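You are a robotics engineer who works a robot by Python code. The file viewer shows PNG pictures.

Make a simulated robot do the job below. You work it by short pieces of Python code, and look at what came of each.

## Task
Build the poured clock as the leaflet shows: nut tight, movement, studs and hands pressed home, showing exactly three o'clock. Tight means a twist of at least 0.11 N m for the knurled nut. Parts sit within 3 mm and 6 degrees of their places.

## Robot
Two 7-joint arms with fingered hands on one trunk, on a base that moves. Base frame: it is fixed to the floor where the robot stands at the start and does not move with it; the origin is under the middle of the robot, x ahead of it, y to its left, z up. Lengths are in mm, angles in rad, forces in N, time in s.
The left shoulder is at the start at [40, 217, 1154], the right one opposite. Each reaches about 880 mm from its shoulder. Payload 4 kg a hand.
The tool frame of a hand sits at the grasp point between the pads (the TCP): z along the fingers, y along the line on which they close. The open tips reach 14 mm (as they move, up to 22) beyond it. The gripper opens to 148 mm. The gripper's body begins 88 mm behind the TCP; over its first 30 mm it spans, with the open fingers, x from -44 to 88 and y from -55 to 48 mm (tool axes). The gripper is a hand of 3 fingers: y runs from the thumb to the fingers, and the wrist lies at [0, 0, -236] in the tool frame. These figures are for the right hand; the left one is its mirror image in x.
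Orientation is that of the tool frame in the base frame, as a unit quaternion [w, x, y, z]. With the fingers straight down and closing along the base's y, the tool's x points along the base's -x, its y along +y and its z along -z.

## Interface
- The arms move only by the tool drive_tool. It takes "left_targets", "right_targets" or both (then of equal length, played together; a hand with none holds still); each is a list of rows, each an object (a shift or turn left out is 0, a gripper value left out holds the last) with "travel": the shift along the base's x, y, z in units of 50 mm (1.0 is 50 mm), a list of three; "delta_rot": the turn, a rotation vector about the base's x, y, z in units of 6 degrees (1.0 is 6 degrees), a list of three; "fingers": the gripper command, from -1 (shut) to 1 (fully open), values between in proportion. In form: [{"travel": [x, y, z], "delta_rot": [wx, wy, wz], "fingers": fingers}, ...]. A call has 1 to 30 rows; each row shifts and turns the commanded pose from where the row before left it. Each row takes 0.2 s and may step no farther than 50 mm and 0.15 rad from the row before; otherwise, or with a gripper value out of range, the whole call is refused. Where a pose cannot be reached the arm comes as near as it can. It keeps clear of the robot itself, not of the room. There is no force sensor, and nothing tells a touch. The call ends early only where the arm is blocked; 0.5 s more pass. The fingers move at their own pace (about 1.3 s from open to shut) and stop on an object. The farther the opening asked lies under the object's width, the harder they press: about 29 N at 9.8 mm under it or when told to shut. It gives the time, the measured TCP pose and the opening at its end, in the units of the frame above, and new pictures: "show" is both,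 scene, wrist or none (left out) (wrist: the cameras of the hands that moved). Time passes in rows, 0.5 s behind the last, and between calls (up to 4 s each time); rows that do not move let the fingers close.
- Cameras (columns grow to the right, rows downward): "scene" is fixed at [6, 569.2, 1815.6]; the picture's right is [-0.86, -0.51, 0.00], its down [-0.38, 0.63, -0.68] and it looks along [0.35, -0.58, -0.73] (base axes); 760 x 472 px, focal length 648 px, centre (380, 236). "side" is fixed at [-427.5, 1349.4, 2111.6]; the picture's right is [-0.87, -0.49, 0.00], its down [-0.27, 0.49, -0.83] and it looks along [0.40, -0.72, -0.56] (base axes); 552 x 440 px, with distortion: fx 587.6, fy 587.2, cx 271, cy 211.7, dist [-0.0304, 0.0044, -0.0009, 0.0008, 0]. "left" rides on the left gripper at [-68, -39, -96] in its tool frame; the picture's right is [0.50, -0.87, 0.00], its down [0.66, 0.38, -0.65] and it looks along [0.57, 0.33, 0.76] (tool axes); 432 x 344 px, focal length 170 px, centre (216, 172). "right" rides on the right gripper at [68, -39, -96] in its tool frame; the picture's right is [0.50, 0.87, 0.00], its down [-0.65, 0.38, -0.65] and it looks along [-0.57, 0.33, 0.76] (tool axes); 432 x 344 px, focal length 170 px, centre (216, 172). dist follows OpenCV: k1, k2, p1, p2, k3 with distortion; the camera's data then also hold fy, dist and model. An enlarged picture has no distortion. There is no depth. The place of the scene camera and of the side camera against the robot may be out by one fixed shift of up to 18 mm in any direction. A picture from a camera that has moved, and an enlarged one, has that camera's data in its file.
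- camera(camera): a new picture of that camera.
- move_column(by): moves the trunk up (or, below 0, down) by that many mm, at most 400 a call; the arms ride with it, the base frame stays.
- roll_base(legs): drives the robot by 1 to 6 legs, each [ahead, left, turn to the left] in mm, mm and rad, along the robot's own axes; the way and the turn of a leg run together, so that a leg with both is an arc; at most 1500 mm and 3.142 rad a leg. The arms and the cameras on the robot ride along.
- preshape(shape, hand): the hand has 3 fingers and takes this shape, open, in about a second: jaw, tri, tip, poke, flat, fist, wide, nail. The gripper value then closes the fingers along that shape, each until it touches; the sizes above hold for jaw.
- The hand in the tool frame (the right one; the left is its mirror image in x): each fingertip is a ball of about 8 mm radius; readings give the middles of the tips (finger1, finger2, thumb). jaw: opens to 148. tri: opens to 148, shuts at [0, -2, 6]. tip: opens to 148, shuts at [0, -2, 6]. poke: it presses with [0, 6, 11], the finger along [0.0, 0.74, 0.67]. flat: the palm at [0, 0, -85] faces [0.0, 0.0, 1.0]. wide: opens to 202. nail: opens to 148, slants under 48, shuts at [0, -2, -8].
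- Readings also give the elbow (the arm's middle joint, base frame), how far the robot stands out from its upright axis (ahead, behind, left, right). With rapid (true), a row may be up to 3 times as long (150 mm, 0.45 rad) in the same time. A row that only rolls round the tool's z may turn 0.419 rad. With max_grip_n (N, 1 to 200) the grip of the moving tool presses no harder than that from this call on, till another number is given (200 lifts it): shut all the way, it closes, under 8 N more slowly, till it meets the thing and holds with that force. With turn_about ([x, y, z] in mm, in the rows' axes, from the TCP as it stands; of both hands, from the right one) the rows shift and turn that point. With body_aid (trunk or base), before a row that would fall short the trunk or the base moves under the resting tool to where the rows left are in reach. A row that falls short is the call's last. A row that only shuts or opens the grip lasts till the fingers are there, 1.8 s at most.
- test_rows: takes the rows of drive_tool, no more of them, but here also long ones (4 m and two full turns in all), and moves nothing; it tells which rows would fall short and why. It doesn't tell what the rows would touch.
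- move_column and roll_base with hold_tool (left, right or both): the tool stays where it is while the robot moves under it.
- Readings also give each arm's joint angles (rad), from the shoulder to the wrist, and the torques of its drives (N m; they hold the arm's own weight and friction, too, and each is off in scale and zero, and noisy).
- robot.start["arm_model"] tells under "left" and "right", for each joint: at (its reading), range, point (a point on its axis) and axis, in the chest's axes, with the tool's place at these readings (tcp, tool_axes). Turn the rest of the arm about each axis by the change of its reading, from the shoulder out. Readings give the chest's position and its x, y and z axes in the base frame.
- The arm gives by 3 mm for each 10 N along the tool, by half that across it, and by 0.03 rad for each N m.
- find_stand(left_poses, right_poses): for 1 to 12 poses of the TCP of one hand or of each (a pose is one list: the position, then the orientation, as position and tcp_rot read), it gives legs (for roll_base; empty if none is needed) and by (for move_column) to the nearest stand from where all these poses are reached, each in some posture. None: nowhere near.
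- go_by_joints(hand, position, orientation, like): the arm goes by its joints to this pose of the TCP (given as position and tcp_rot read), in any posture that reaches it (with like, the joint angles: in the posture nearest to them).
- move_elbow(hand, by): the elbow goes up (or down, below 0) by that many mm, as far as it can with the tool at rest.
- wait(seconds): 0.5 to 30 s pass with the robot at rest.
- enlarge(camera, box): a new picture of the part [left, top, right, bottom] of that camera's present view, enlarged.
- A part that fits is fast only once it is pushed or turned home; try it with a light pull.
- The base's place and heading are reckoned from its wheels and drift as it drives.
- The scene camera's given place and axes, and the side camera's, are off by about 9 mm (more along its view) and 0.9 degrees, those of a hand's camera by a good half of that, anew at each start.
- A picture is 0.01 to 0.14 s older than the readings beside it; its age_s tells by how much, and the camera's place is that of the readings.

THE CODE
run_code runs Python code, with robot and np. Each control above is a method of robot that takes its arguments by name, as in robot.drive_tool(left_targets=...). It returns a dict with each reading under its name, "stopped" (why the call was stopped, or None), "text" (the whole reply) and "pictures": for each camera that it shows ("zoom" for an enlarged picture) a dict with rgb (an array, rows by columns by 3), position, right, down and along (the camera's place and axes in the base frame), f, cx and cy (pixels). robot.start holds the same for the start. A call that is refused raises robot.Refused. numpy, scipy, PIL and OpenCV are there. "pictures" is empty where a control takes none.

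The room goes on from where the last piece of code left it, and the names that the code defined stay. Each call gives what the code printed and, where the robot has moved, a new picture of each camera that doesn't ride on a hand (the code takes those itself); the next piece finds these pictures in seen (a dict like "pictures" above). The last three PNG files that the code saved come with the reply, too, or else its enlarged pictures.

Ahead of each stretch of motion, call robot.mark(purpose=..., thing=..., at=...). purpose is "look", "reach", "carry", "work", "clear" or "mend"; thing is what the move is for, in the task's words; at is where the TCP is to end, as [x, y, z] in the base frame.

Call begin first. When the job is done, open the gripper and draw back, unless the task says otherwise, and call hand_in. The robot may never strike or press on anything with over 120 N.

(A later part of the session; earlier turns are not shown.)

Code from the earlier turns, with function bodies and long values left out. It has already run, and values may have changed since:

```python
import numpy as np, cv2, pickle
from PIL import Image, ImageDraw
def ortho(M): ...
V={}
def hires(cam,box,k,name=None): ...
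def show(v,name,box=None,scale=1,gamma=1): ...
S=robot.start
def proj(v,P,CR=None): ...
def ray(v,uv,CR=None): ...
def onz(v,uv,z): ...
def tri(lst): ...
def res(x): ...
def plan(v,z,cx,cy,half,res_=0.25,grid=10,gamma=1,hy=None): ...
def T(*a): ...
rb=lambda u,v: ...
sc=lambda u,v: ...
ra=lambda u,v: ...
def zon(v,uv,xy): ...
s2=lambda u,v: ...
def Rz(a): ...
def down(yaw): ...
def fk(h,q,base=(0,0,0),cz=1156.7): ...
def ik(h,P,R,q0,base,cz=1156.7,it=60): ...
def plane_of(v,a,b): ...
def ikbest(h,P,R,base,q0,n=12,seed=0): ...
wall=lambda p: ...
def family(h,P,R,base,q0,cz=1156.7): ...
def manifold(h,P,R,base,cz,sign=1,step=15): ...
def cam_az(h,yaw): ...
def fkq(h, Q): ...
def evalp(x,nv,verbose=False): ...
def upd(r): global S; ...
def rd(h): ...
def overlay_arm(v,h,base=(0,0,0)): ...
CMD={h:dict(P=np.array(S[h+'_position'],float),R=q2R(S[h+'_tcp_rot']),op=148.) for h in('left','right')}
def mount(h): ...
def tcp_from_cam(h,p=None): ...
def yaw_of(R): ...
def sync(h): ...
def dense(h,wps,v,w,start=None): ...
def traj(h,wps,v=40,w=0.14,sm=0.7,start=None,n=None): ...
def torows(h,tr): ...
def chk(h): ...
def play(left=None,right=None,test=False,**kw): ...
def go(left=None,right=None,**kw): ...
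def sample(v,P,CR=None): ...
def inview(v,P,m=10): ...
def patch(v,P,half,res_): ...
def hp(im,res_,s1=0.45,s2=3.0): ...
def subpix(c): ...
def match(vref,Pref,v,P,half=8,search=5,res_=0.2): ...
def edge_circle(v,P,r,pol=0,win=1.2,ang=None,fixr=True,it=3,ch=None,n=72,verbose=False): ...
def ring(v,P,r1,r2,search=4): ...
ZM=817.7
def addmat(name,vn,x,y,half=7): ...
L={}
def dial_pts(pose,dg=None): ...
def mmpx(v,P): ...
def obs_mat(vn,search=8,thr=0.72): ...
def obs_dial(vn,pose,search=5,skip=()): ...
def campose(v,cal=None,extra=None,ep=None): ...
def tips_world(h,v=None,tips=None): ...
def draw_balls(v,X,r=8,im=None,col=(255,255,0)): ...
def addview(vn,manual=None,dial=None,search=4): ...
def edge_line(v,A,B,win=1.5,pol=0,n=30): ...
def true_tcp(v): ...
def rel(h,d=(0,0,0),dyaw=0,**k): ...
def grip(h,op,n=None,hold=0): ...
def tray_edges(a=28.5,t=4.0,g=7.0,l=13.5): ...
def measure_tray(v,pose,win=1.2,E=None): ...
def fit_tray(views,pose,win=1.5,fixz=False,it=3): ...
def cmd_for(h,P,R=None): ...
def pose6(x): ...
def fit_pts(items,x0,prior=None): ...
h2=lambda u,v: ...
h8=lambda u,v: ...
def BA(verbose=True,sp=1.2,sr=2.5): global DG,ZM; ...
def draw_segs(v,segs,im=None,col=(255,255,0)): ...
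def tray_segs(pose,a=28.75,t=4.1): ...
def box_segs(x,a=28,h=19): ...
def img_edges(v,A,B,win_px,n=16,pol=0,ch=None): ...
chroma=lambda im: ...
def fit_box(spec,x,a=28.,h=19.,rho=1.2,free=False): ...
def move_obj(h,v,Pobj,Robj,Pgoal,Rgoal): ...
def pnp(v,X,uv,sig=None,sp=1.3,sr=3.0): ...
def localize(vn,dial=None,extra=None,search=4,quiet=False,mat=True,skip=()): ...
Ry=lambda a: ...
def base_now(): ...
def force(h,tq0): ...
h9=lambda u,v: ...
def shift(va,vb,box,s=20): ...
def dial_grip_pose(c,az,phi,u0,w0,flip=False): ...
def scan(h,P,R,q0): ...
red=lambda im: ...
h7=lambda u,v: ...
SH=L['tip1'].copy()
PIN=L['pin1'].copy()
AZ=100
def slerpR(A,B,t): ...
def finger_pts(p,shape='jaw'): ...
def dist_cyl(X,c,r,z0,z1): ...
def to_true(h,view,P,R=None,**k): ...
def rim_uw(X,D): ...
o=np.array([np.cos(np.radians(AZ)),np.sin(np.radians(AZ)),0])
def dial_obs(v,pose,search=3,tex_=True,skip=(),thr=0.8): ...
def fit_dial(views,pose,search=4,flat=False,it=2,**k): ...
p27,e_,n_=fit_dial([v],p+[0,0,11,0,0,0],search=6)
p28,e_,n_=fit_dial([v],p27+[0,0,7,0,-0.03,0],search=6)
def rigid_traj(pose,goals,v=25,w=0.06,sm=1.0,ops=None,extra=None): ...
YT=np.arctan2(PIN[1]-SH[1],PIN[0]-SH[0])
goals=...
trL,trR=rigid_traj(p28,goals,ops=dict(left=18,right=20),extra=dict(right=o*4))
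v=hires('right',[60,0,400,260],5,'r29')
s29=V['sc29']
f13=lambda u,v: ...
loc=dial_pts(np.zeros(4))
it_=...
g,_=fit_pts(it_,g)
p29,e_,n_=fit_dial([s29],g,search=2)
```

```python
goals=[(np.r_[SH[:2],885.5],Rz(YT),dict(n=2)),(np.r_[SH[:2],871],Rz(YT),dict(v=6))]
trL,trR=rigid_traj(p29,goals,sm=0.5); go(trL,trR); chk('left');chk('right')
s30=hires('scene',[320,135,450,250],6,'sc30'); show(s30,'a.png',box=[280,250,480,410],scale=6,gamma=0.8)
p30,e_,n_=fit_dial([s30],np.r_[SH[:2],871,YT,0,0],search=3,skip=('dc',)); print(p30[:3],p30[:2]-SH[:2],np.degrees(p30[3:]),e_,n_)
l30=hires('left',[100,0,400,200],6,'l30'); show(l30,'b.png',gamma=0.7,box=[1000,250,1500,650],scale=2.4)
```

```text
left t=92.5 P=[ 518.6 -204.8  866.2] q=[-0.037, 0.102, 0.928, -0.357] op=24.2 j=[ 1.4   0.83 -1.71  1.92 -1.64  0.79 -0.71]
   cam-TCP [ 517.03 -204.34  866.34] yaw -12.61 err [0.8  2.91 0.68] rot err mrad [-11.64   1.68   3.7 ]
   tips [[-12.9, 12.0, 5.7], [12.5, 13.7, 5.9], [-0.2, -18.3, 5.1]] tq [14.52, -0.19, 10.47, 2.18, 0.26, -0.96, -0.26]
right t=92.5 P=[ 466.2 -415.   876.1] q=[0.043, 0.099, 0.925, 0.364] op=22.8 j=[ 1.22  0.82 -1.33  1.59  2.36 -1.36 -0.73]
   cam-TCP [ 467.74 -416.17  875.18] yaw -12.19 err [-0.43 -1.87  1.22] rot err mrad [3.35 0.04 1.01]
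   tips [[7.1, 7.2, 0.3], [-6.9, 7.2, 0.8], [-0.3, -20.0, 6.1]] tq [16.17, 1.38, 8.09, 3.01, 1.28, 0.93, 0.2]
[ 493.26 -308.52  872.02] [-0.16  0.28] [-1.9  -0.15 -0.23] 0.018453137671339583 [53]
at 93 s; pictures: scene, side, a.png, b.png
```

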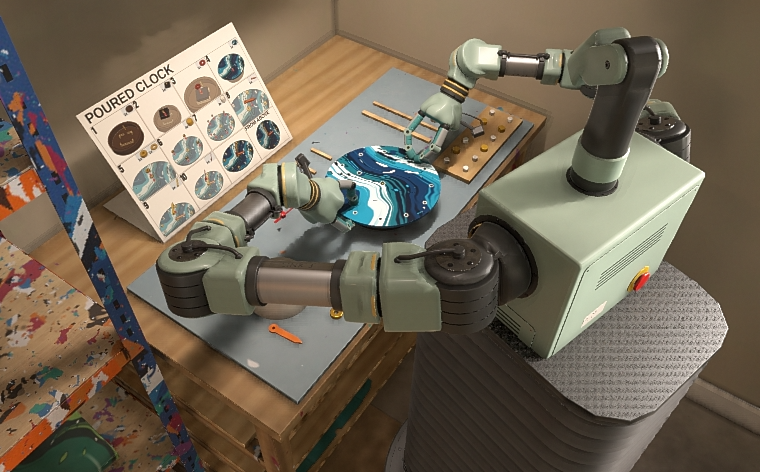

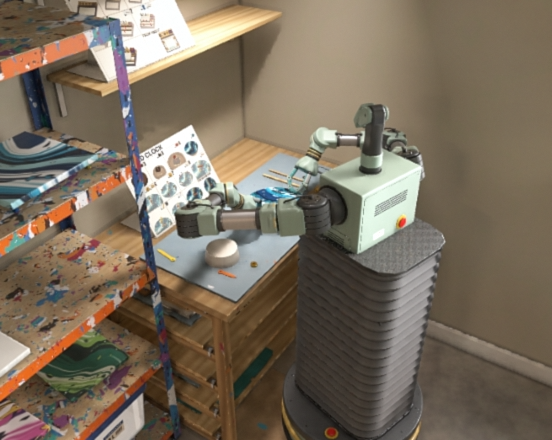

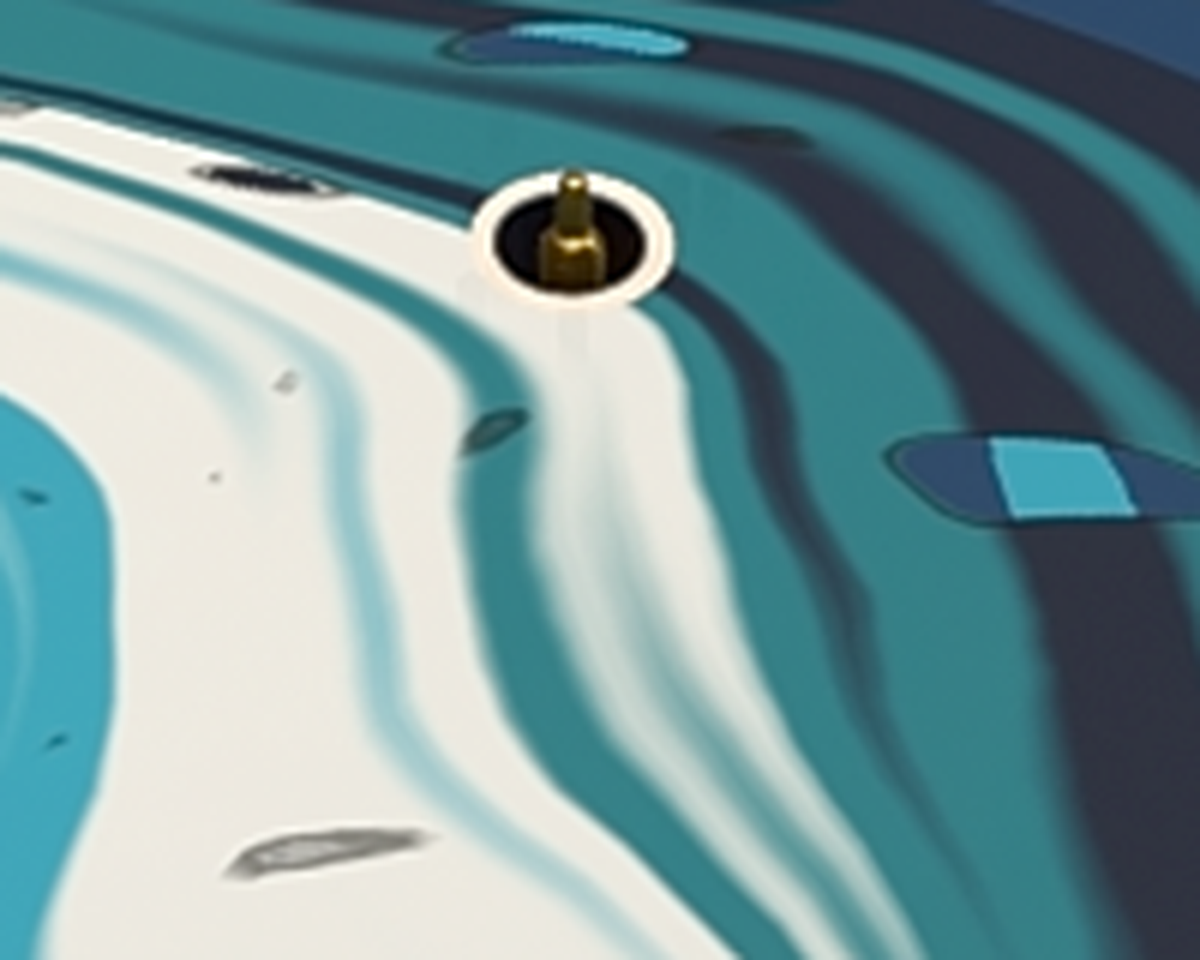

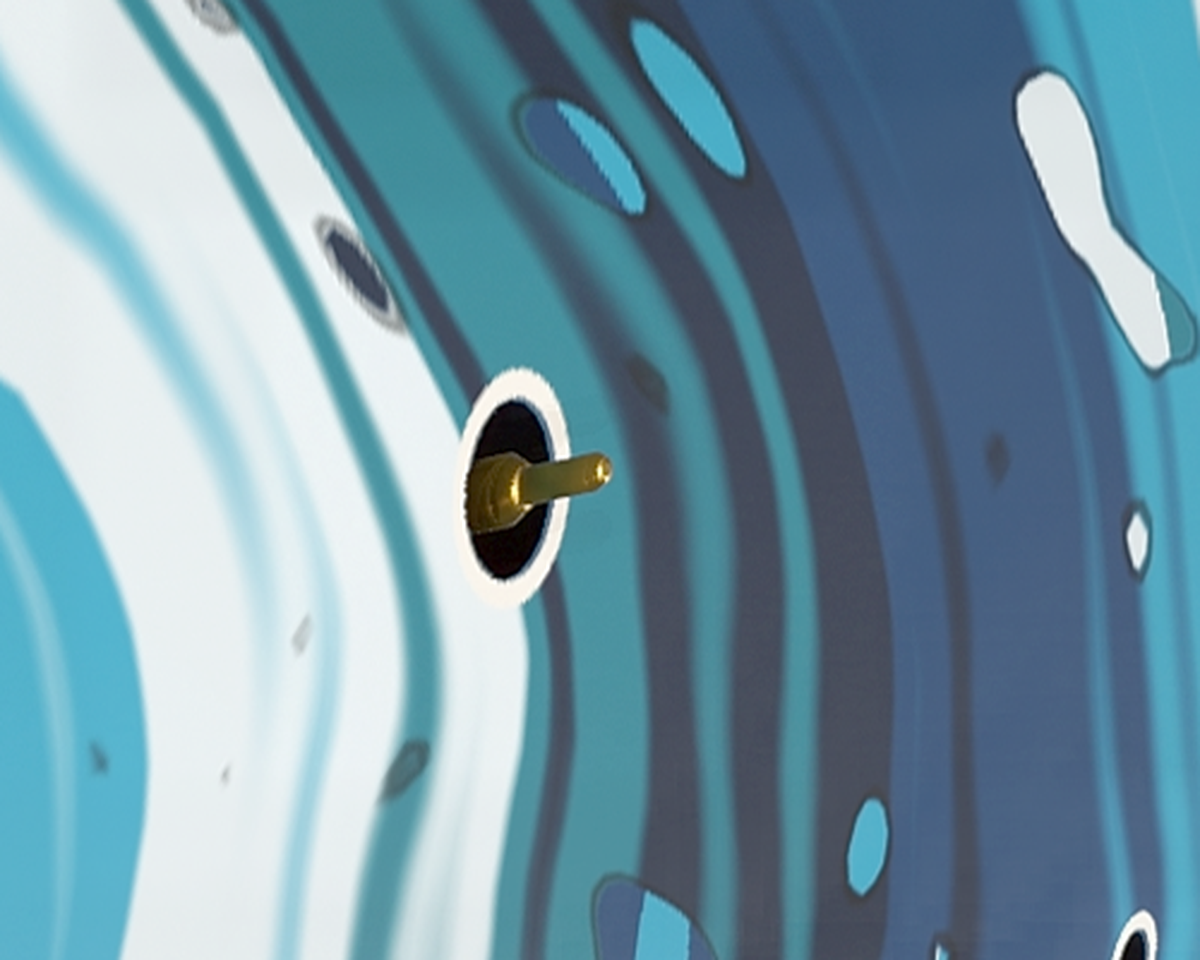

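```python
goals=[(np.r_[SH[:2],870],Rz(YT),dict(n=1)),(np.r_[SH[:2],860],Rz(YT),dict(v=4))]
trL,trR=rigid_traj(p30,goals,sm=0.4); go(trL,trR)
s31=hires('scene',[320,135,450,250],6,'sc31'); show(s31,'a.png',box=[200,230,480,410],scale=4.5,gamma=0.8)
p31,e_,n_=fit_dial([s31],np.r_[SH[:2],860,YT,0,0],search=3,skip=('dc',)); print(p31[:3],p31[:2]-SH[:2],np.degrees(p31[3:]),e_,n_)
print(S['left_fingertips'],S['right_fingertips'])
```

```text
[ 493.73 -308.84  859.21] [ 0.3  -0.05] [-1.45 -0.08  0.23] 0.01520885203179427 [53]
[[-12.9, 12.0, 5.7], [13.7, 12.6, 4.8], [-0.2, -18.3, 5.1]] [[7.1, 7.2, 0.3], [-6.9, 7.2, 0.8], [-0.3, -20.0, 6.1]]
at 94 s; pictures: scene, side, a.png
```

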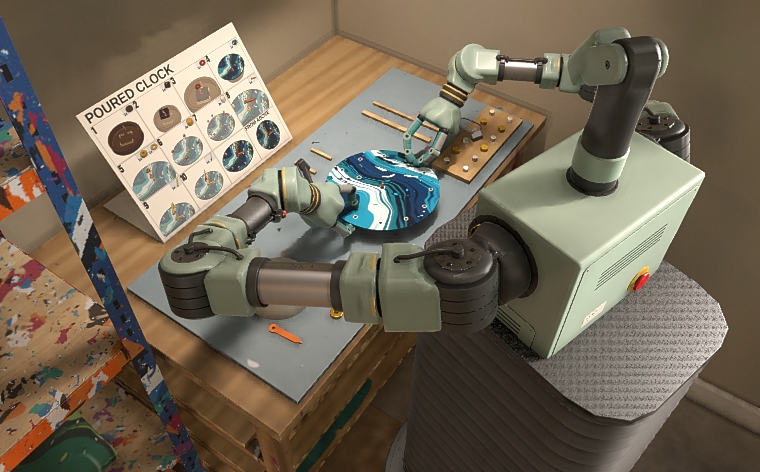

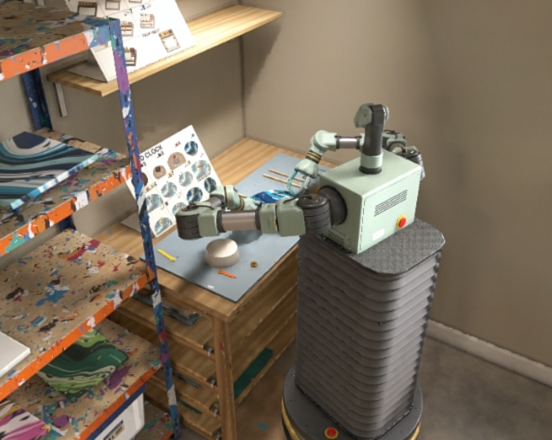

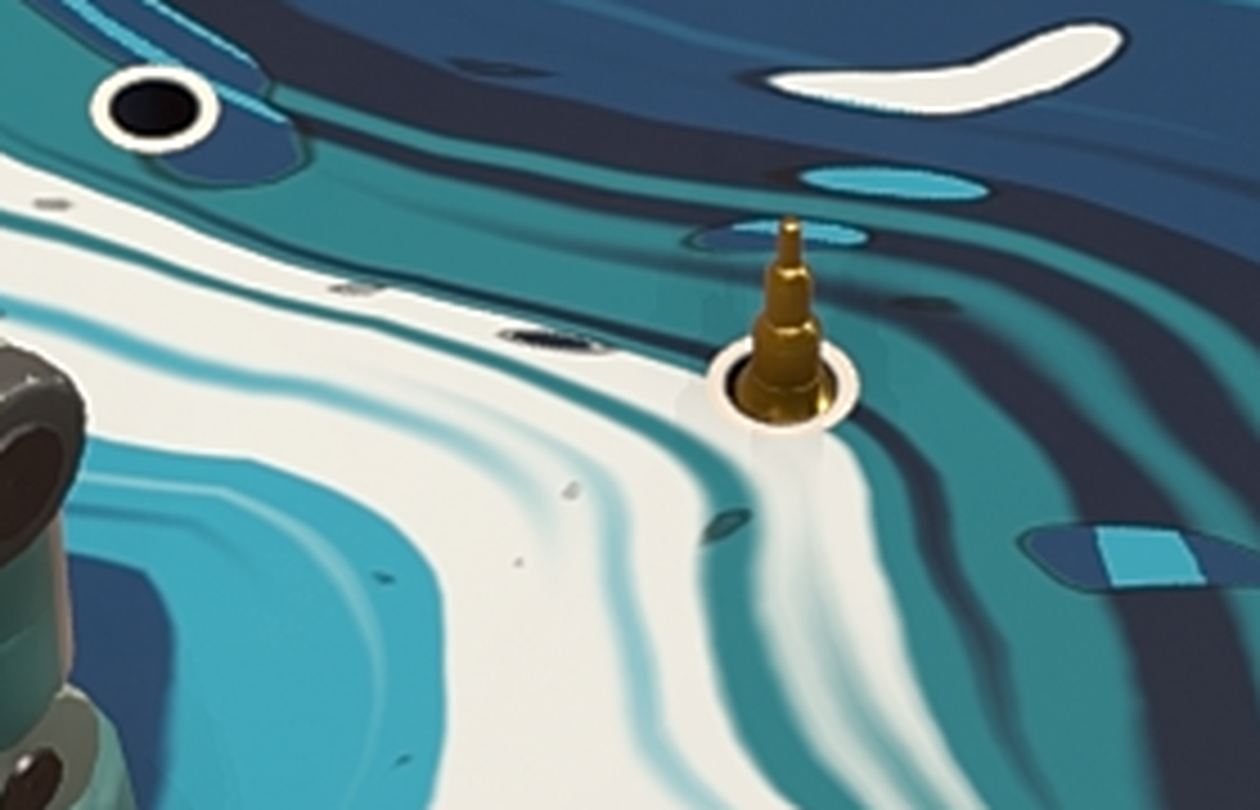

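```python
goals=[(np.r_[SH[:2]+[0.1,0],849.3],Rz(YT),dict(v=3.5))]
trL,trR=rigid_traj(p31,goals,sm=0.4); go(trL,trR)
s32=hires('scene',[320,135,450,250],6,'sc32'); show(s32,'a.png',box=[200,230,480,410],scale=4.5,gamma=0.8)
p32,e_,n_=fit_dial([s32],np.r_[SH[:2],850,YT,0,0],search=3,skip=('dc','dp')); print(p32[:3],p32[:2]-SH[:2],np.degrees(p32[3:]),e_,n_)
chk('left');chk('right')
r32=hires('right',[0,0,432,344],3,'r32'); show(r32,'b.png',gamma=0.6)
```

```text
[ 493.13 -308.78  850.73] [-0.29  0.02] [-1.65  0.08  0.03] 0.018615770587993737 [51]
left t=95.0 P=[ 517.4 -205.9  845.1] q=[-0.04, 0.101, 0.928, -0.356] op=24.2 j=[ 1.36  0.81 -1.71  1.88 -1.65  0.76 -0.73]
   cam-TCP [ 516.25 -204.57  844.16] yaw -12.39 err [0.39 2.81 0.04] rot err mrad [-13.88   7.78   1.91]
   tips [[-12.9, 12.0, 5.7], [12.1, 12.0, 4.4], [-0.2, -18.3, 5.1]] tq [13.86, -0.24, 9.69, 2.3, 0.1, -0.65, -0.25]
right t=95.0 P=[ 467.8 -416.1  853.9] q=[0.042, 0.1, 0.924, 0.367] op=22.8 j=[ 1.17  0.81 -1.32  1.56  2.34 -1.34 -0.78]
   cam-TCP [ 467.57 -415.34  852.47] yaw -12.32 err [-0.9  -0.72  0.86] rot err mrad [ 5.89  0.08 -3.89]
   tips [[7.1, 7.2, 0.3], [-6.9, 7.2, 0.8], [-0.3, -20.0, 6.1]] tq [15.12, 1.69, 7.4, 3.33, 1.01, 0.84, 0.17]
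at 95 s; pictures: scene, side, a.png, b.png
```

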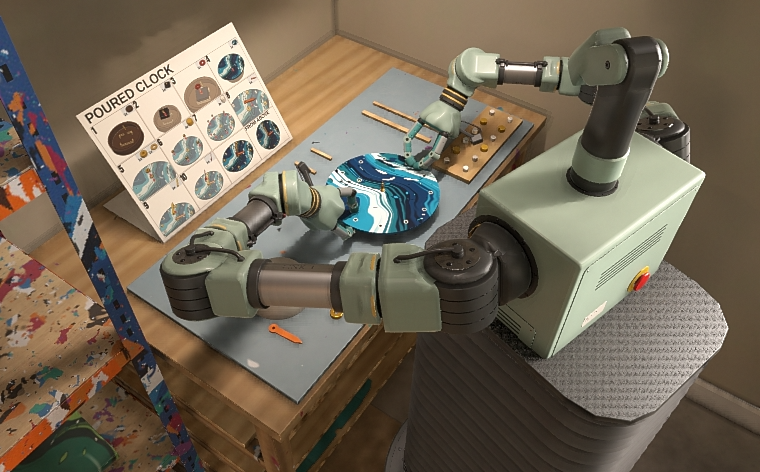

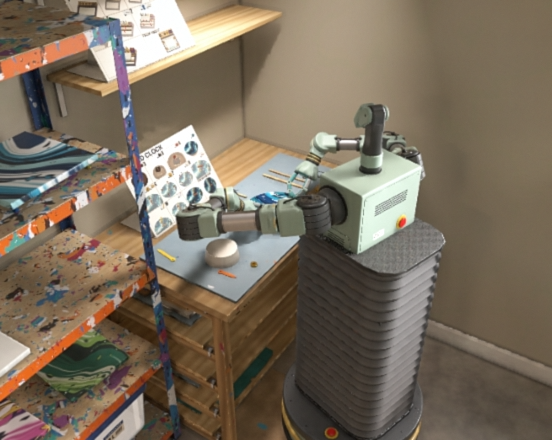

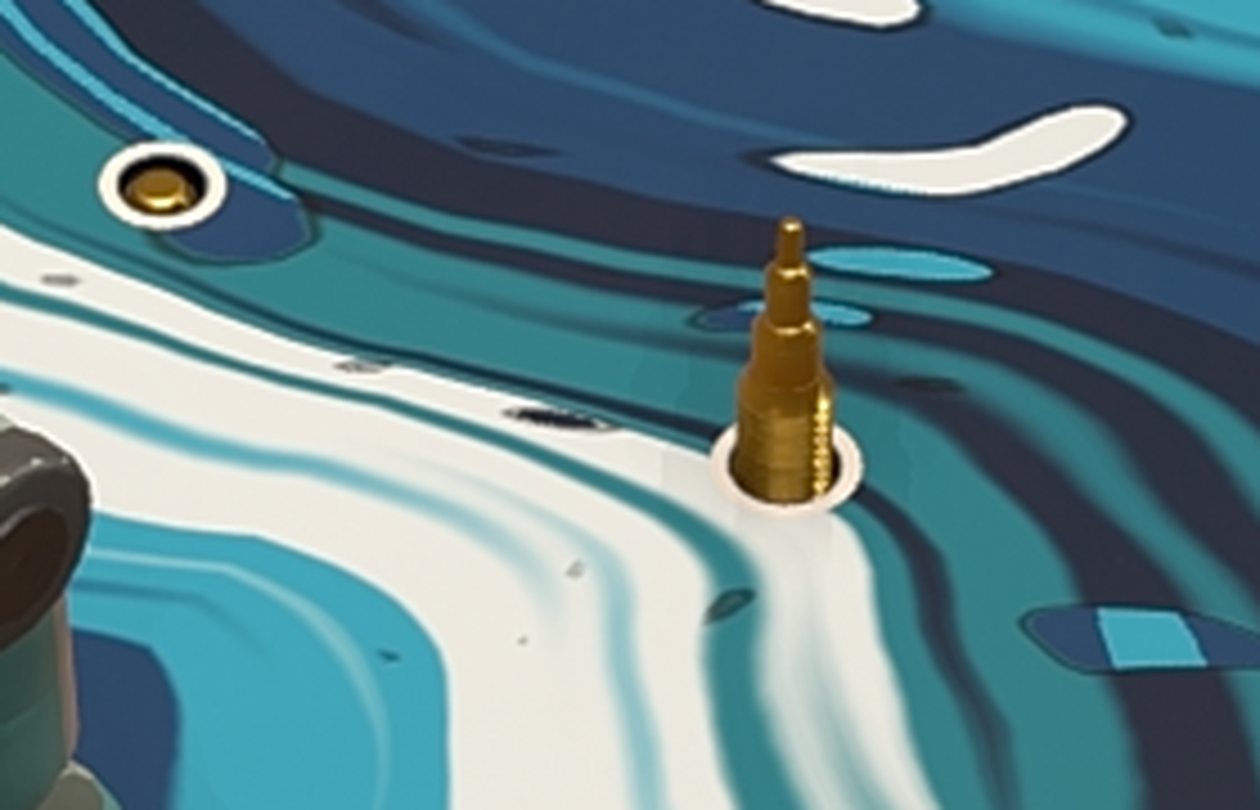

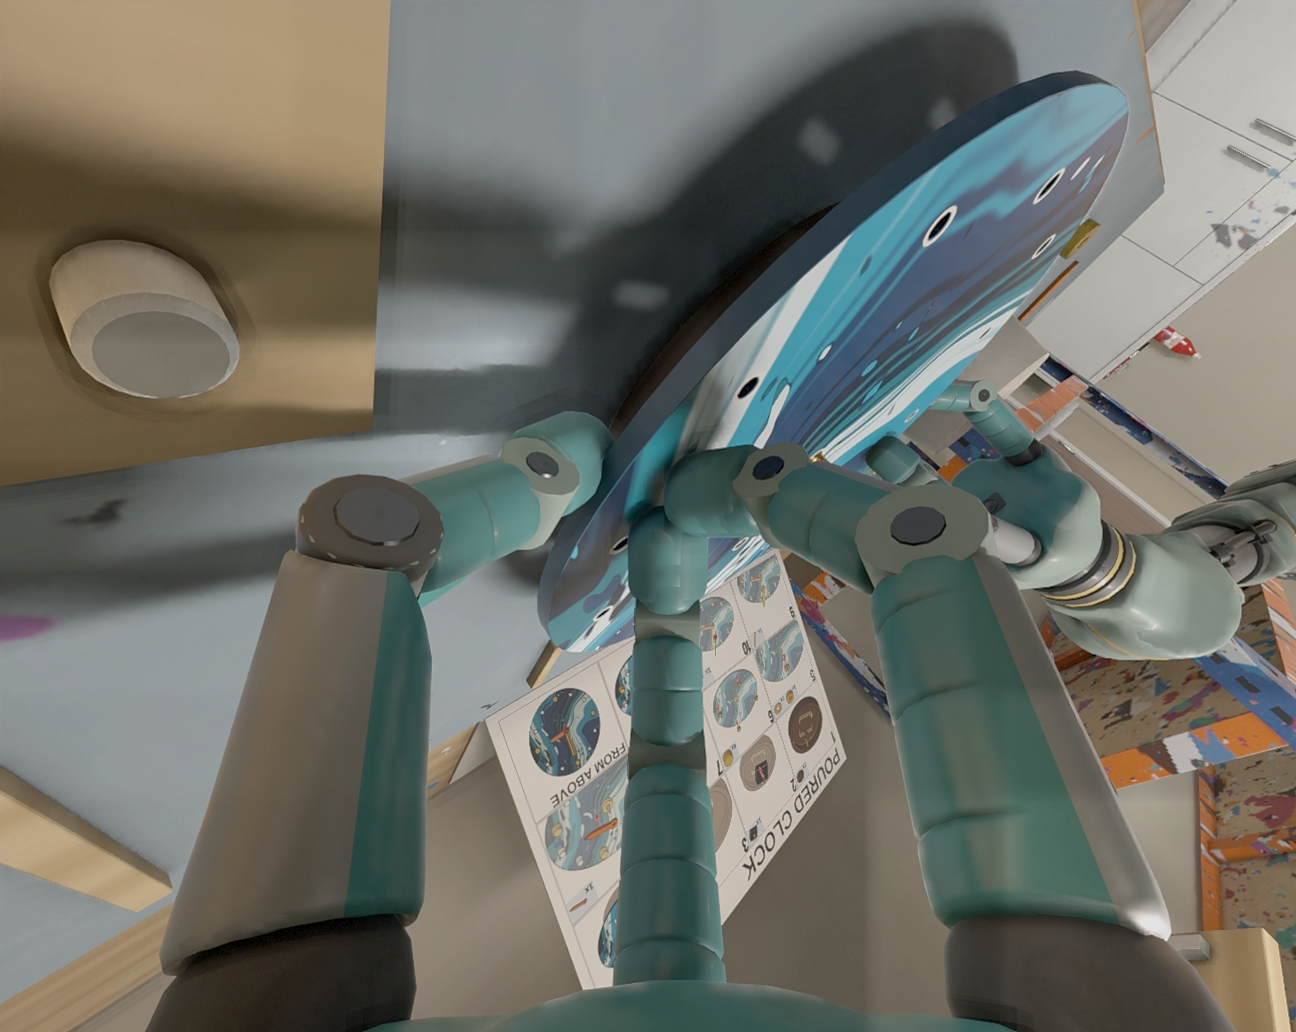

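```python
robot.mark(purpose='clear',thing='dial',at=[505,-540,925])
o2=np.array([np.cos(np.radians(AZ-22.85)),np.sin(np.radians(AZ-22.85)),0])
cl,cr=CMD['left'],CMD['right']
pl=cl['P']+o2*17+[0,0,1]; pr=cr['P']-o2*16+[0,0,3]
trL=traj('left',[dict(P=cl['P']+o2*2,op=42,n=2),dict(P=pl,v=9),dict(P=pl-cl['R'][:,2]*60,v=22)],sm=0.45)
trR=traj('right',[dict(P=cr['P']-o2*3,op=42,n=2),dict(P=pr,v=9),dict(P=pr-cr['R'][:,2]*50,v=22),dict(P=[505,-540,925],R=down(-45))],sm=0.45)
Dn=p32
for nm,tr in(('L',trL),('R',trR)):
    print(nm,[int(dist_cyl(finger_pts(p),Dn,125,844.7,850.7)-9) for p in tr],[int(finger_pts(p)[:,2].min()-9) for p in tr])
go(trL,trR)
robot.mark(purpose='reach',thing='brass washer',at=[529,-633,811])
upd(robot.preshape(shape='nail',hand='right')); CMD['right']['op']=148.
s33=hires('scene',[320,135,450,250],6,'sc33'); show(s33,'a.png',scale=1.5,gamma=0.8)
p33,e_,n_=fit_dial([s33],p32,search=3,skip=('dc','dp')); print(p33[:3],p33[:2]-SH[:2],np.degrees(p33[3:]),e_,n_)
r33=hires('right',[0,0,432,260],5,'r33'); show(r33,'b.png',gamma=0.7,scale=0.6); localize('r33'); chk('right')
```

```text
L [-7, -3, -1, 0, 4, 16, 33, 42] [824, 822, 821, 822, 830, 845, 860, 867]
R [-5, -3, -2, 1, 13, 30, 43, 50, 57, 64, 72, 81, 90, 94] [824, 820, 819, 822, 834, 849, 861, 868, 875, 883, 891, 898, 906, 910]
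[ 493.12 -309.18  850.47] [-0.31 -0.39] [-1.79 -0.   -0.  ] 0.016920102140661607 [53]
r33 e [ 0.01  0.33  0.09  0.18 -0.07 -0.2 ] {'m0': 0.04, 'm1': 0.03, 'm2': 0.01, 'm3': 0.02, 'm4': 0.05, 'm8': 0.08, 'm10': 0.26, 'm11': 0.3, 'm12': 0.01, 'm14': 0.09, 'm15': 0.02, 'm16': 0.07, 'm20': 0.04}
right t=100.0 P=[ 505.5 -541.   926.1] q=[0.0, 0.383, 0.924, 0.0] op=138.4 j=[ 1.69  0.62 -1.75  1.38  2.24 -1.8   0.17]
   cam-TCP [ 505.22 -540.2   924.94] yaw -45.04 err [ 0.22 -0.2  -0.06] rot err mrad [-1.22  1.12 -0.77]
   tips [[70.1, 39.7, 6.8], [-69.7, 40.0, 5.6], [0.2, -81.2, 5.6]] tq [18.49, -0.07, 6.79, -0.39, 0.09, -0.01, 0.19]
at 100 s; pictures: scene, side, a.png, b.png
```

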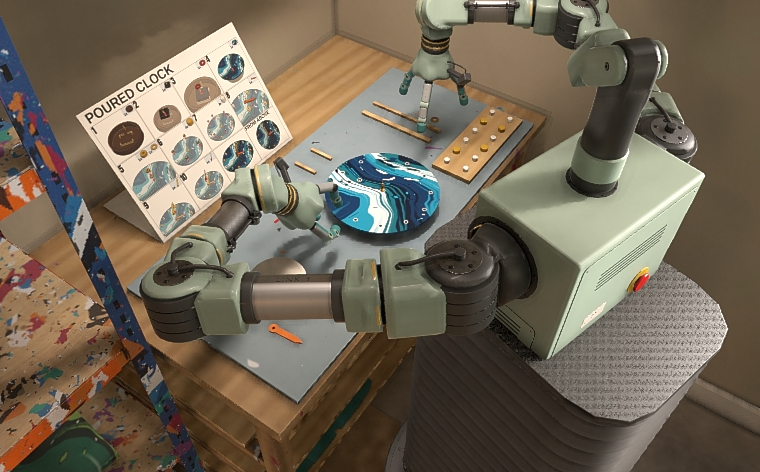

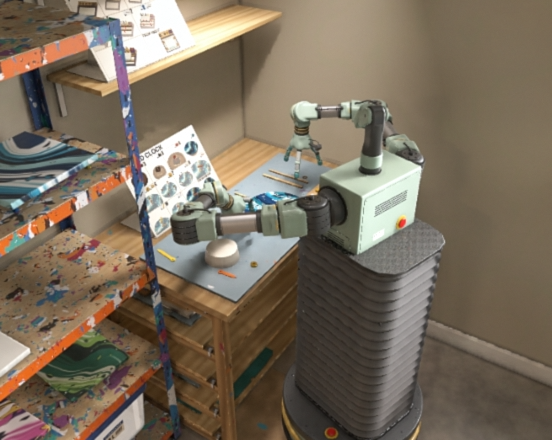

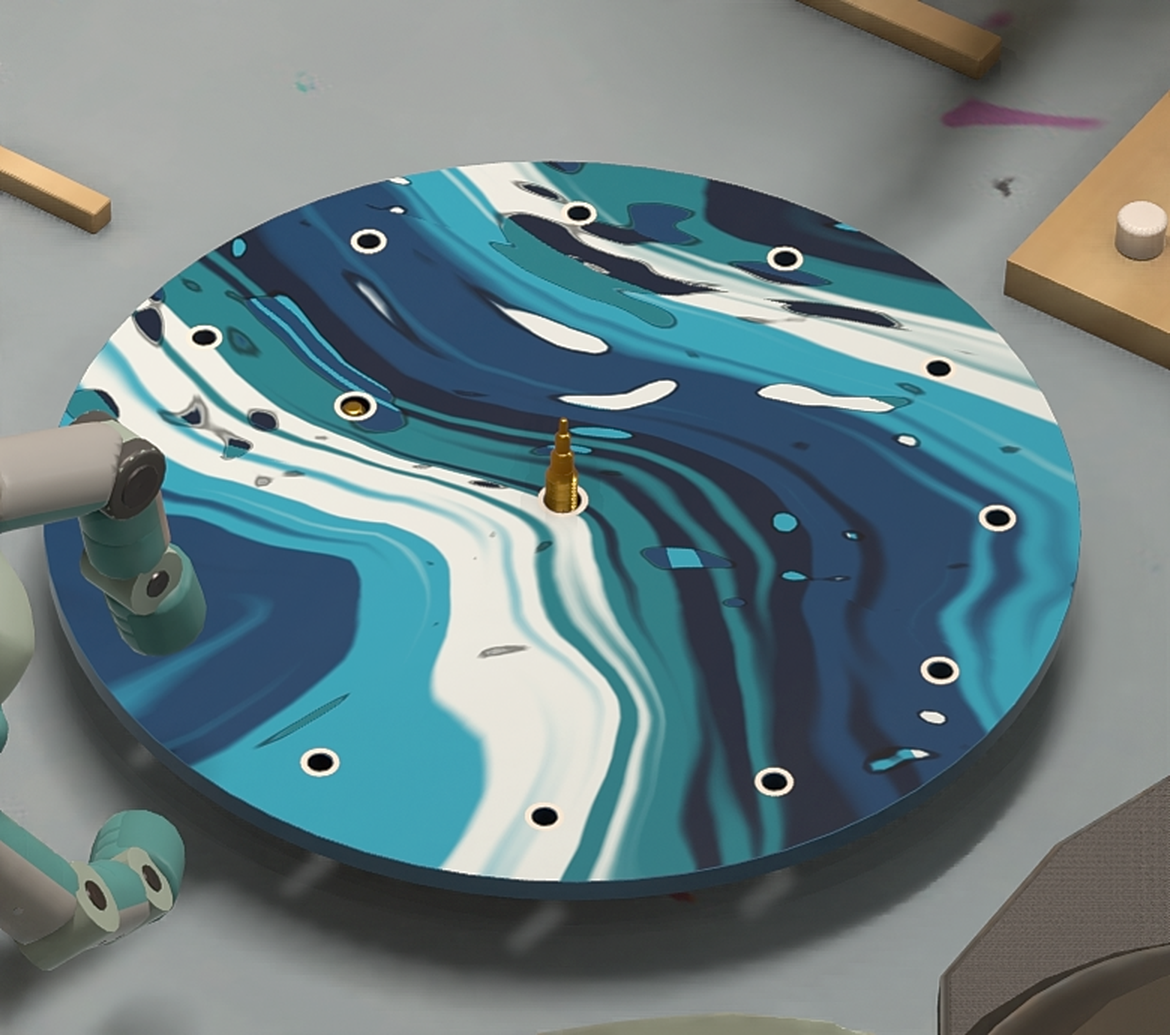

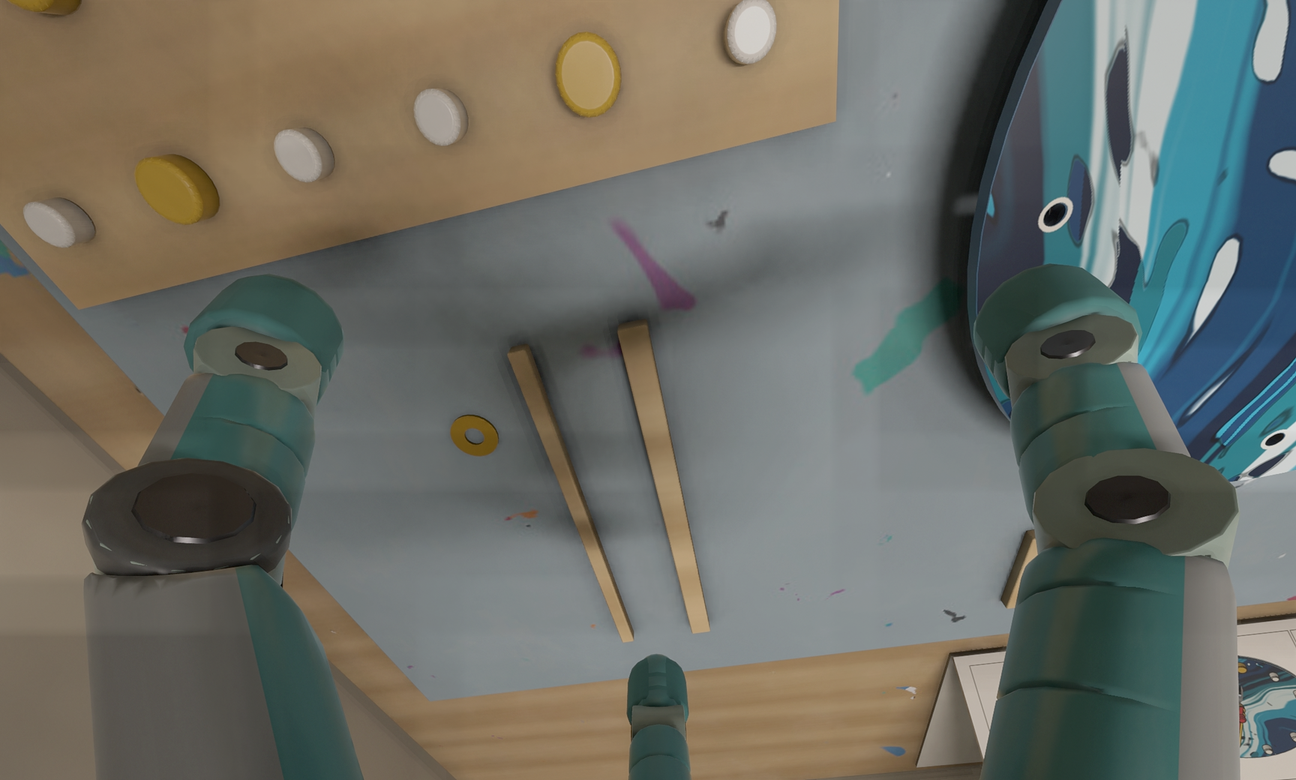

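```python
import inspect
print(CMD)
show(V['r33'],'a.png')
```

```text
{'left': {'P': array([ 528.21, -152.28,  890.31]), 'R': array([[-0.98,  0.16, -0.14],
       [ 0.22,  0.73, -0.64],
       [-0.  , -0.66, -0.75]]), 'op': np.float64(42.0)}, 'right': {'P': array([ 505., -540.,  925.]), 'R': array([[-0.71,  0.71,  0.  ],
       [ 0.71,  0.71,  0.  ],
       [ 0.  ,  0.  , -1.  ]]), 'op': 148.0}}
at 100 s; pictures: none, as the robot has not moved
```

View /tmp/a.png

```text
The path /tmp/a.png does not exist. Please provide a valid path.
```

```python
import os; print(os.getcwd())
print(list(V.keys()))
show(V['r33'],'b.png',scale=0.6)
v=hires('scene',[0,0,760,472],2,'scall'); show(v,'c.png')
im=plan(V['r33'],ZM+1.3,525,-630,60,0.15); Image.fromarray(im).save('d.png')
```

```text
/workdir/runs/start0
['r0', 'sc0a', 'sc0b', 'sd0', 'l0', 'r0b', 'sd0b', 'sc0c', 'tmp', 'tmp2', 'l1', 'sc1', 'r1', 'r2', 'l2', 'sc2', 'r3', 'r4g', 'r5', 'sc5', 'r5f', 'r6', 'sc6', 'r7', 'sc7', 'r8', 'sc8', 'sc9', 'sc10', 'r10', 'r11', 'sc11', 'sc12', 'sc13', 'r14', 'sc14', 'l15', 'l16', 's16', 'l17', 'l18', 'l19', 'l20', 'sc20', 'l21', 'sc21', 'l22', 'sc22', 'l23', 'sc23', 'l24', 'r24', 'l25', 'r25', 'sc26', 'r26', 'l26', 'sc27', 'r27', 'sc28', 'r28', 'l28', 'sc29', 'l29', 'r29', 'sc30', 'l30', 'sc31', 'sc32', 'r32', 'sc33', 'r33']
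at 100 s; pictures: b.png, c.png, d.png
```

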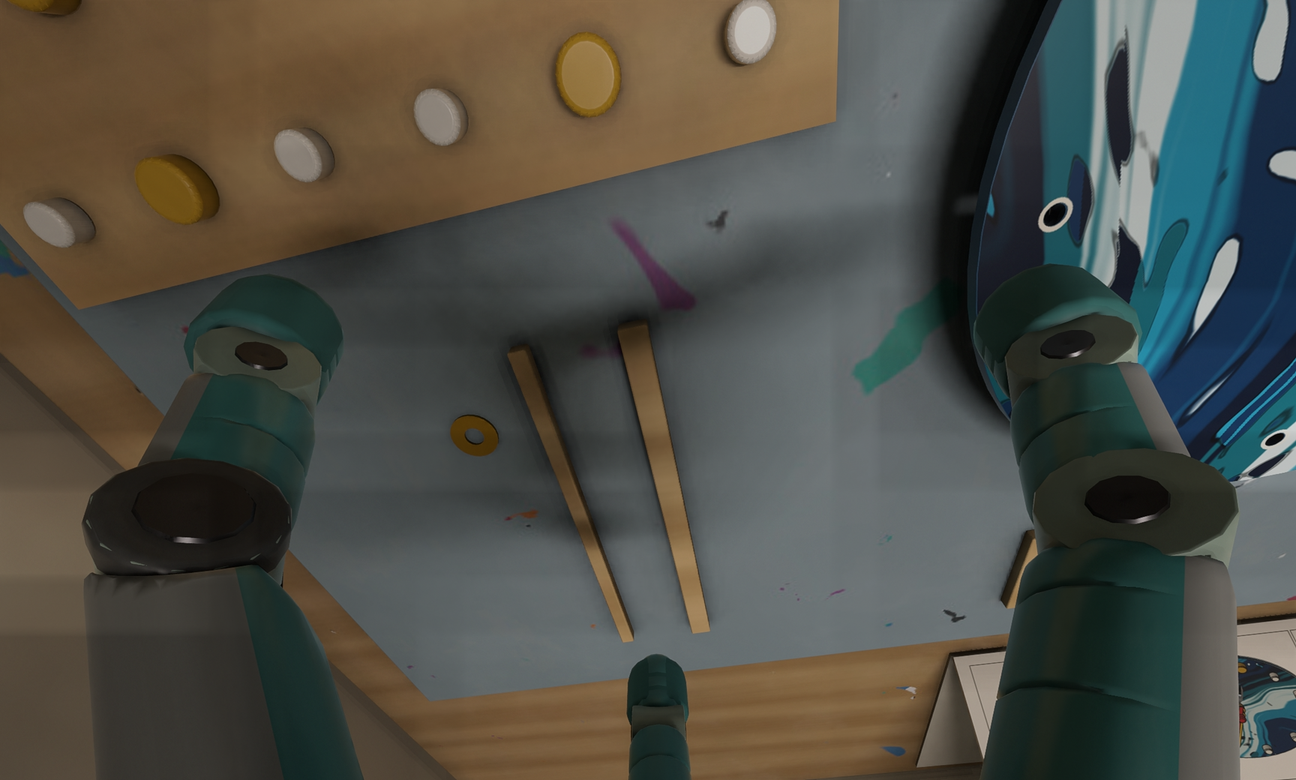

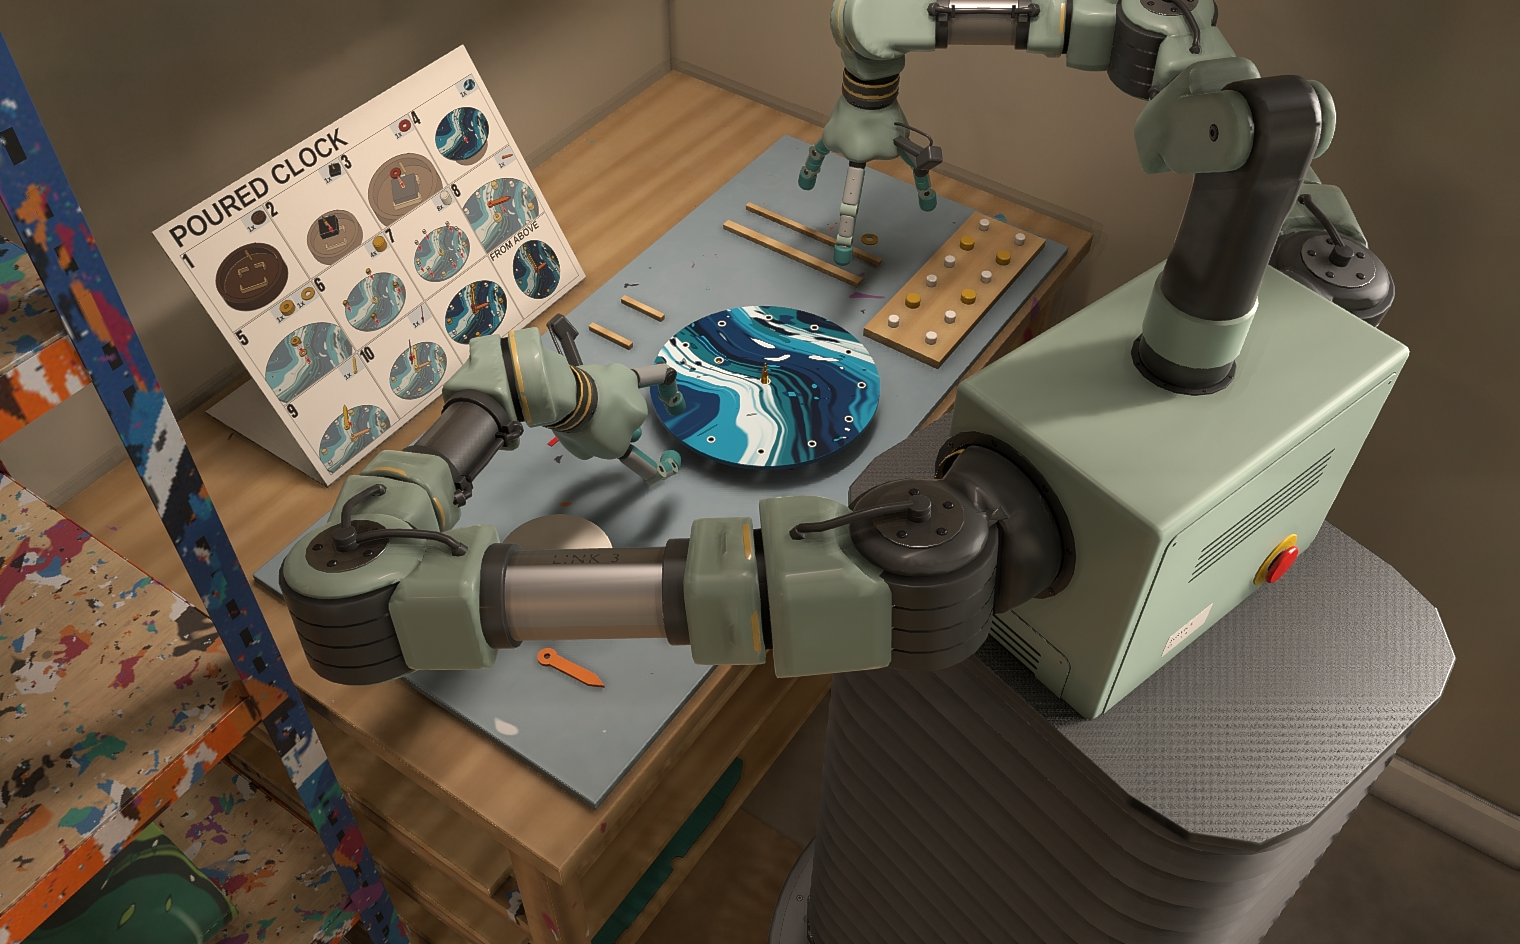

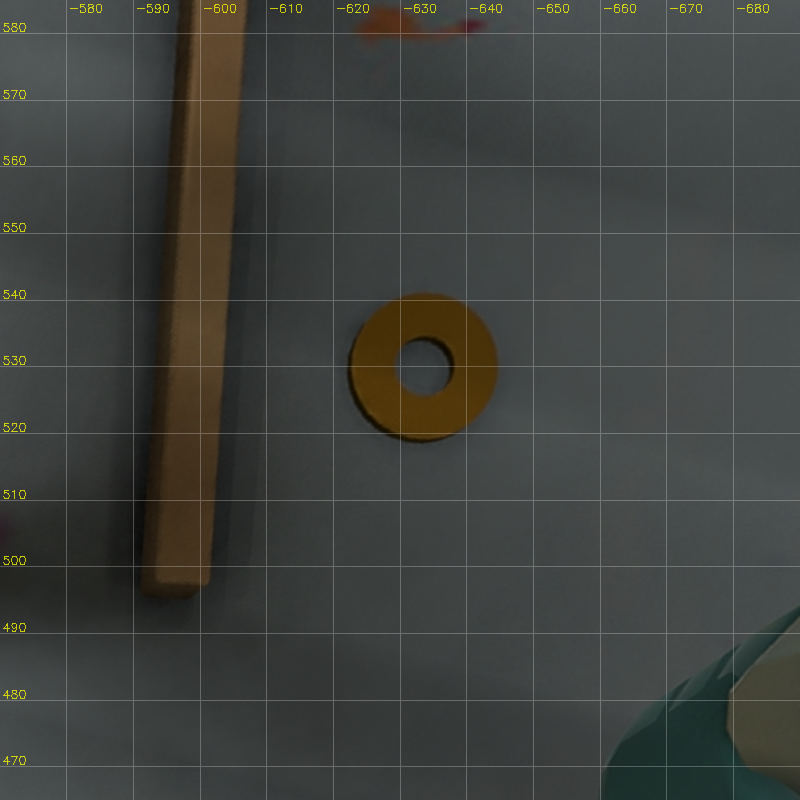

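```python
v=hires('scene',[70,15,300,250],5,'tmp'); show(v,'a.png')
v=V['r33']
yel=lambda im:(im[...,0]-im[...,2])
for z in (ZM+1.0,ZM+1.5):
    print(edge_circle(v,[530,-633.5,z],11,pol=-1,ch=yel,fixr=False), edge_circle(v,[530,-633.5,z],4.5,pol=1,ch=yel,fixr=False))
print(true_tcp(v))
chk('right'); chk('left')
print(S['right_joint angles'],S['left_joint angles'])
```

```text
(array([ 530.17, -633.82,  814.98]), np.float64(11.011550162582234), 0.061620654959321335, np.float64(1.0)) (array([ 530.19, -633.81,  814.98]), np.float64(4.427300247330319), 0.047241621486469716, np.float64(1.0))
(array([ 529.93, -633.55,  815.48]), np.float64(10.987472731332574), 0.05697355254254619, np.float64(1.0)) (array([ 529.94, -633.54,  815.48]), np.float64(4.413822297288116), 0.04843337530645188, np.float64(1.0))
(array([ 505.23, -539.87,  925.03]), array([[-0.71,  0.71, -0.  ],
       [ 0.71,  0.71, -0.  ],
       [ 0.  , -0.  , -1.  ]]))
right t=100.0 P=[ 505.5 -541.   926.1] q=[0.0, 0.383, 0.924, 0.0] op=138.4 j=[ 1.69  0.62 -1.75  1.38  2.24 -1.8   0.17]
   cam-TCP [ 505.22 -540.2   924.94] yaw -45.04 err [ 0.22 -0.2  -0.06] rot err mrad [-1.22  1.12 -0.77]
   tips [[70.1, 39.7, 6.8], [-69.7, 40.0, 5.6], [0.2, -81.2, 5.6]] tq [18.49, -0.07, 6.79, -0.39, 0.09, -0.01, 0.19]
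left t=100.0 P=[ 527.8 -151.3  890.2] q=[-0.038, 0.102, 0.931, -0.349] op=42.3 j=[ 1.44  0.96 -1.68  1.95 -1.55  0.89 -0.87]
   cam-TCP [ 527.16 -150.45  888.93] yaw -12.62 err [-1.05  1.84 -1.38] rot err mrad [-1.26  1.06 -0.73]
   tips [[-24.9, 14.0, 5.3], [26.4, 13.7, 6.3], [0.5, -28.8, 7.0]] tq [14.04, 0.83, 9.62, 1.43, 0.21, -0.42, -0.2]
[1.693, 0.623, -1.745, 1.382, 2.238, -1.796, 0.166] [1.442, 0.965, -1.677, 1.951, -1.55, 0.89, -0.869]
at 100 s; pictures: a.png
```

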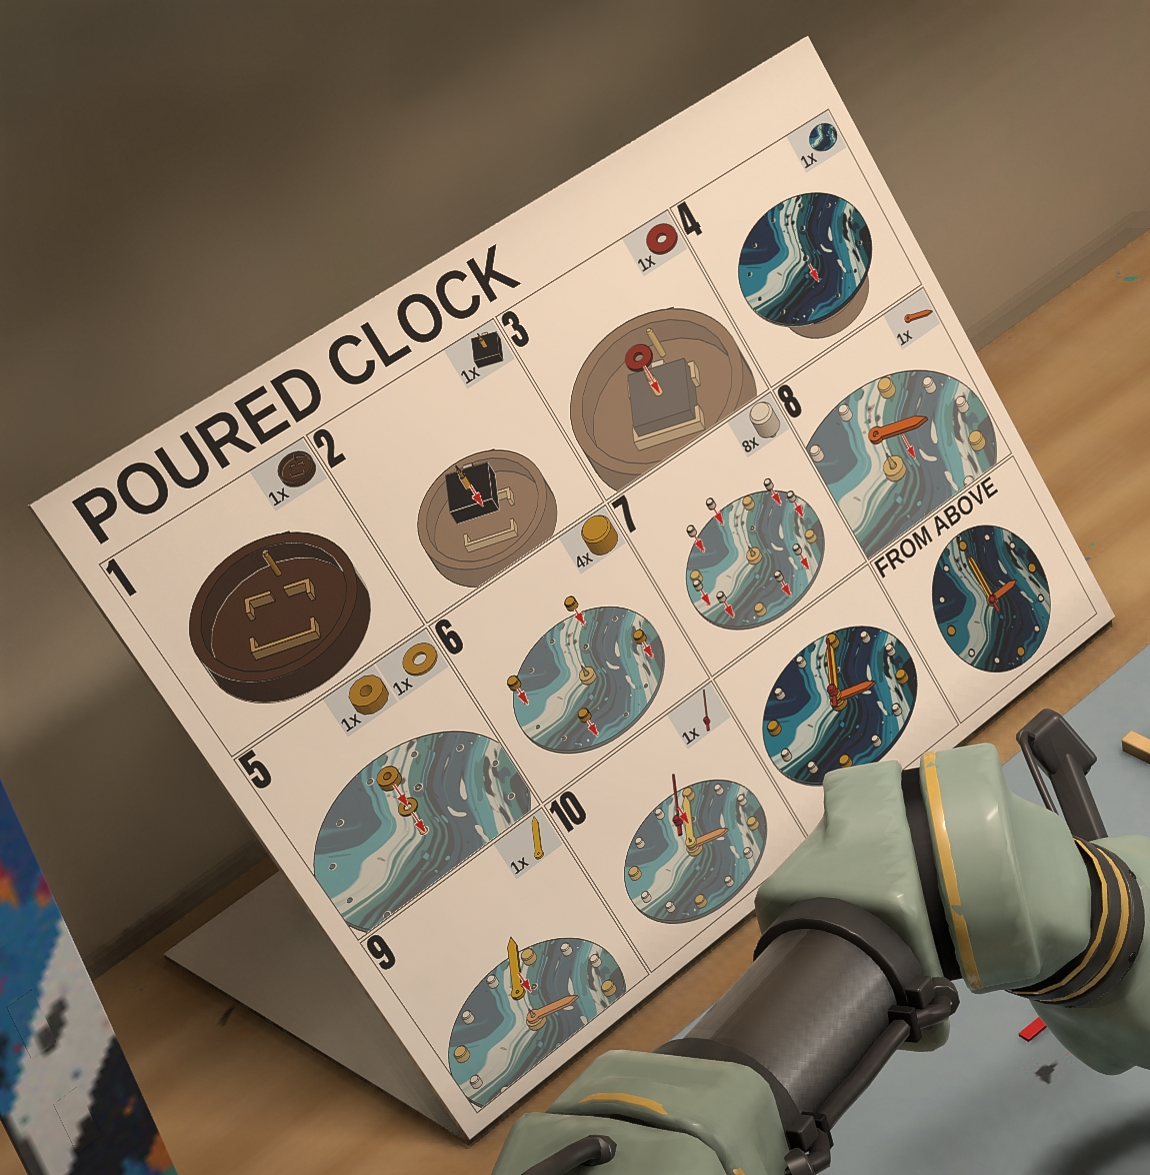

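```python
BW=np.array([530.0,-633.6,ZM+1.3]); L['bw']=BW.copy()
robot.mark(purpose='reach',thing='brass washer',at=[530.0,-633.6,float(ZM-3.5)])
w1=to_true('right',V['r33'],[530,-630,ZM+62],down(-5),op=36)
w2=to_true('right',V['r33'],[530,-633.6,ZM+20],down(0),op=32,v=25)
t=traj('right',[w1,w2])
print(len(t)); r=go(right=t); chk('right')
v=hires('right',[0,0,432,260],5,'r34'); localize('r34',p33); show(v,'a.png',scale=0.6)
print(true_tcp(v))
print(edge_circle(v,BW,11,pol=-1,ch=yel,fixr=False), edge_circle(v,BW,4.42,pol=1,ch=yel,fixr=False))
```

```text
9
right t=102.9 P=[ 528.8 -634.1  834.6] q=[-0.001, 0.0, 1.0, 0.003] op=31.9 j=[ 1.42  0.56 -1.5   0.9   2.03 -1.78 -1.04]
   cam-TCP [ 529.68 -633.19  834.94] yaw -0.07 err [-0.09  0.55  0.99] rot err mrad [ 5.15  1.82 -2.22]
   tips [[19.1, 11.7, -8.9], [-18.7, 10.8, -7.3], [0.6, -26.7, -7.8]] tq [19.71, 1.89, 5.51, 0.9, 0.05, -0.03, 0.22]
r34 e [-0.03 -0.53 -0.76 -0.15 -0.16  1.23] {'m3': 0.04, 'm14': 0.01, 'm15': 0.01, 'm16': 0.01, 'm20': 0.04}
(array([ 529.61, -633.65,  834.19]), array([[-1.  ,  0.  , -0.  ],
       [ 0.  ,  1.  ,  0.01],
       [ 0.  ,  0.01, -1.  ]]))
(array([ 530.15, -633.62,  815.28]), np.float64(10.999980892065366), 0.02862508133200871, np.float64(1.0)) (array([ 530.14, -633.61,  815.28]), np.float64(4.4590851502231175), 0.023914835657664574, np.float64(1.0))
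at 103 s; pictures: scene, side, a.png
```

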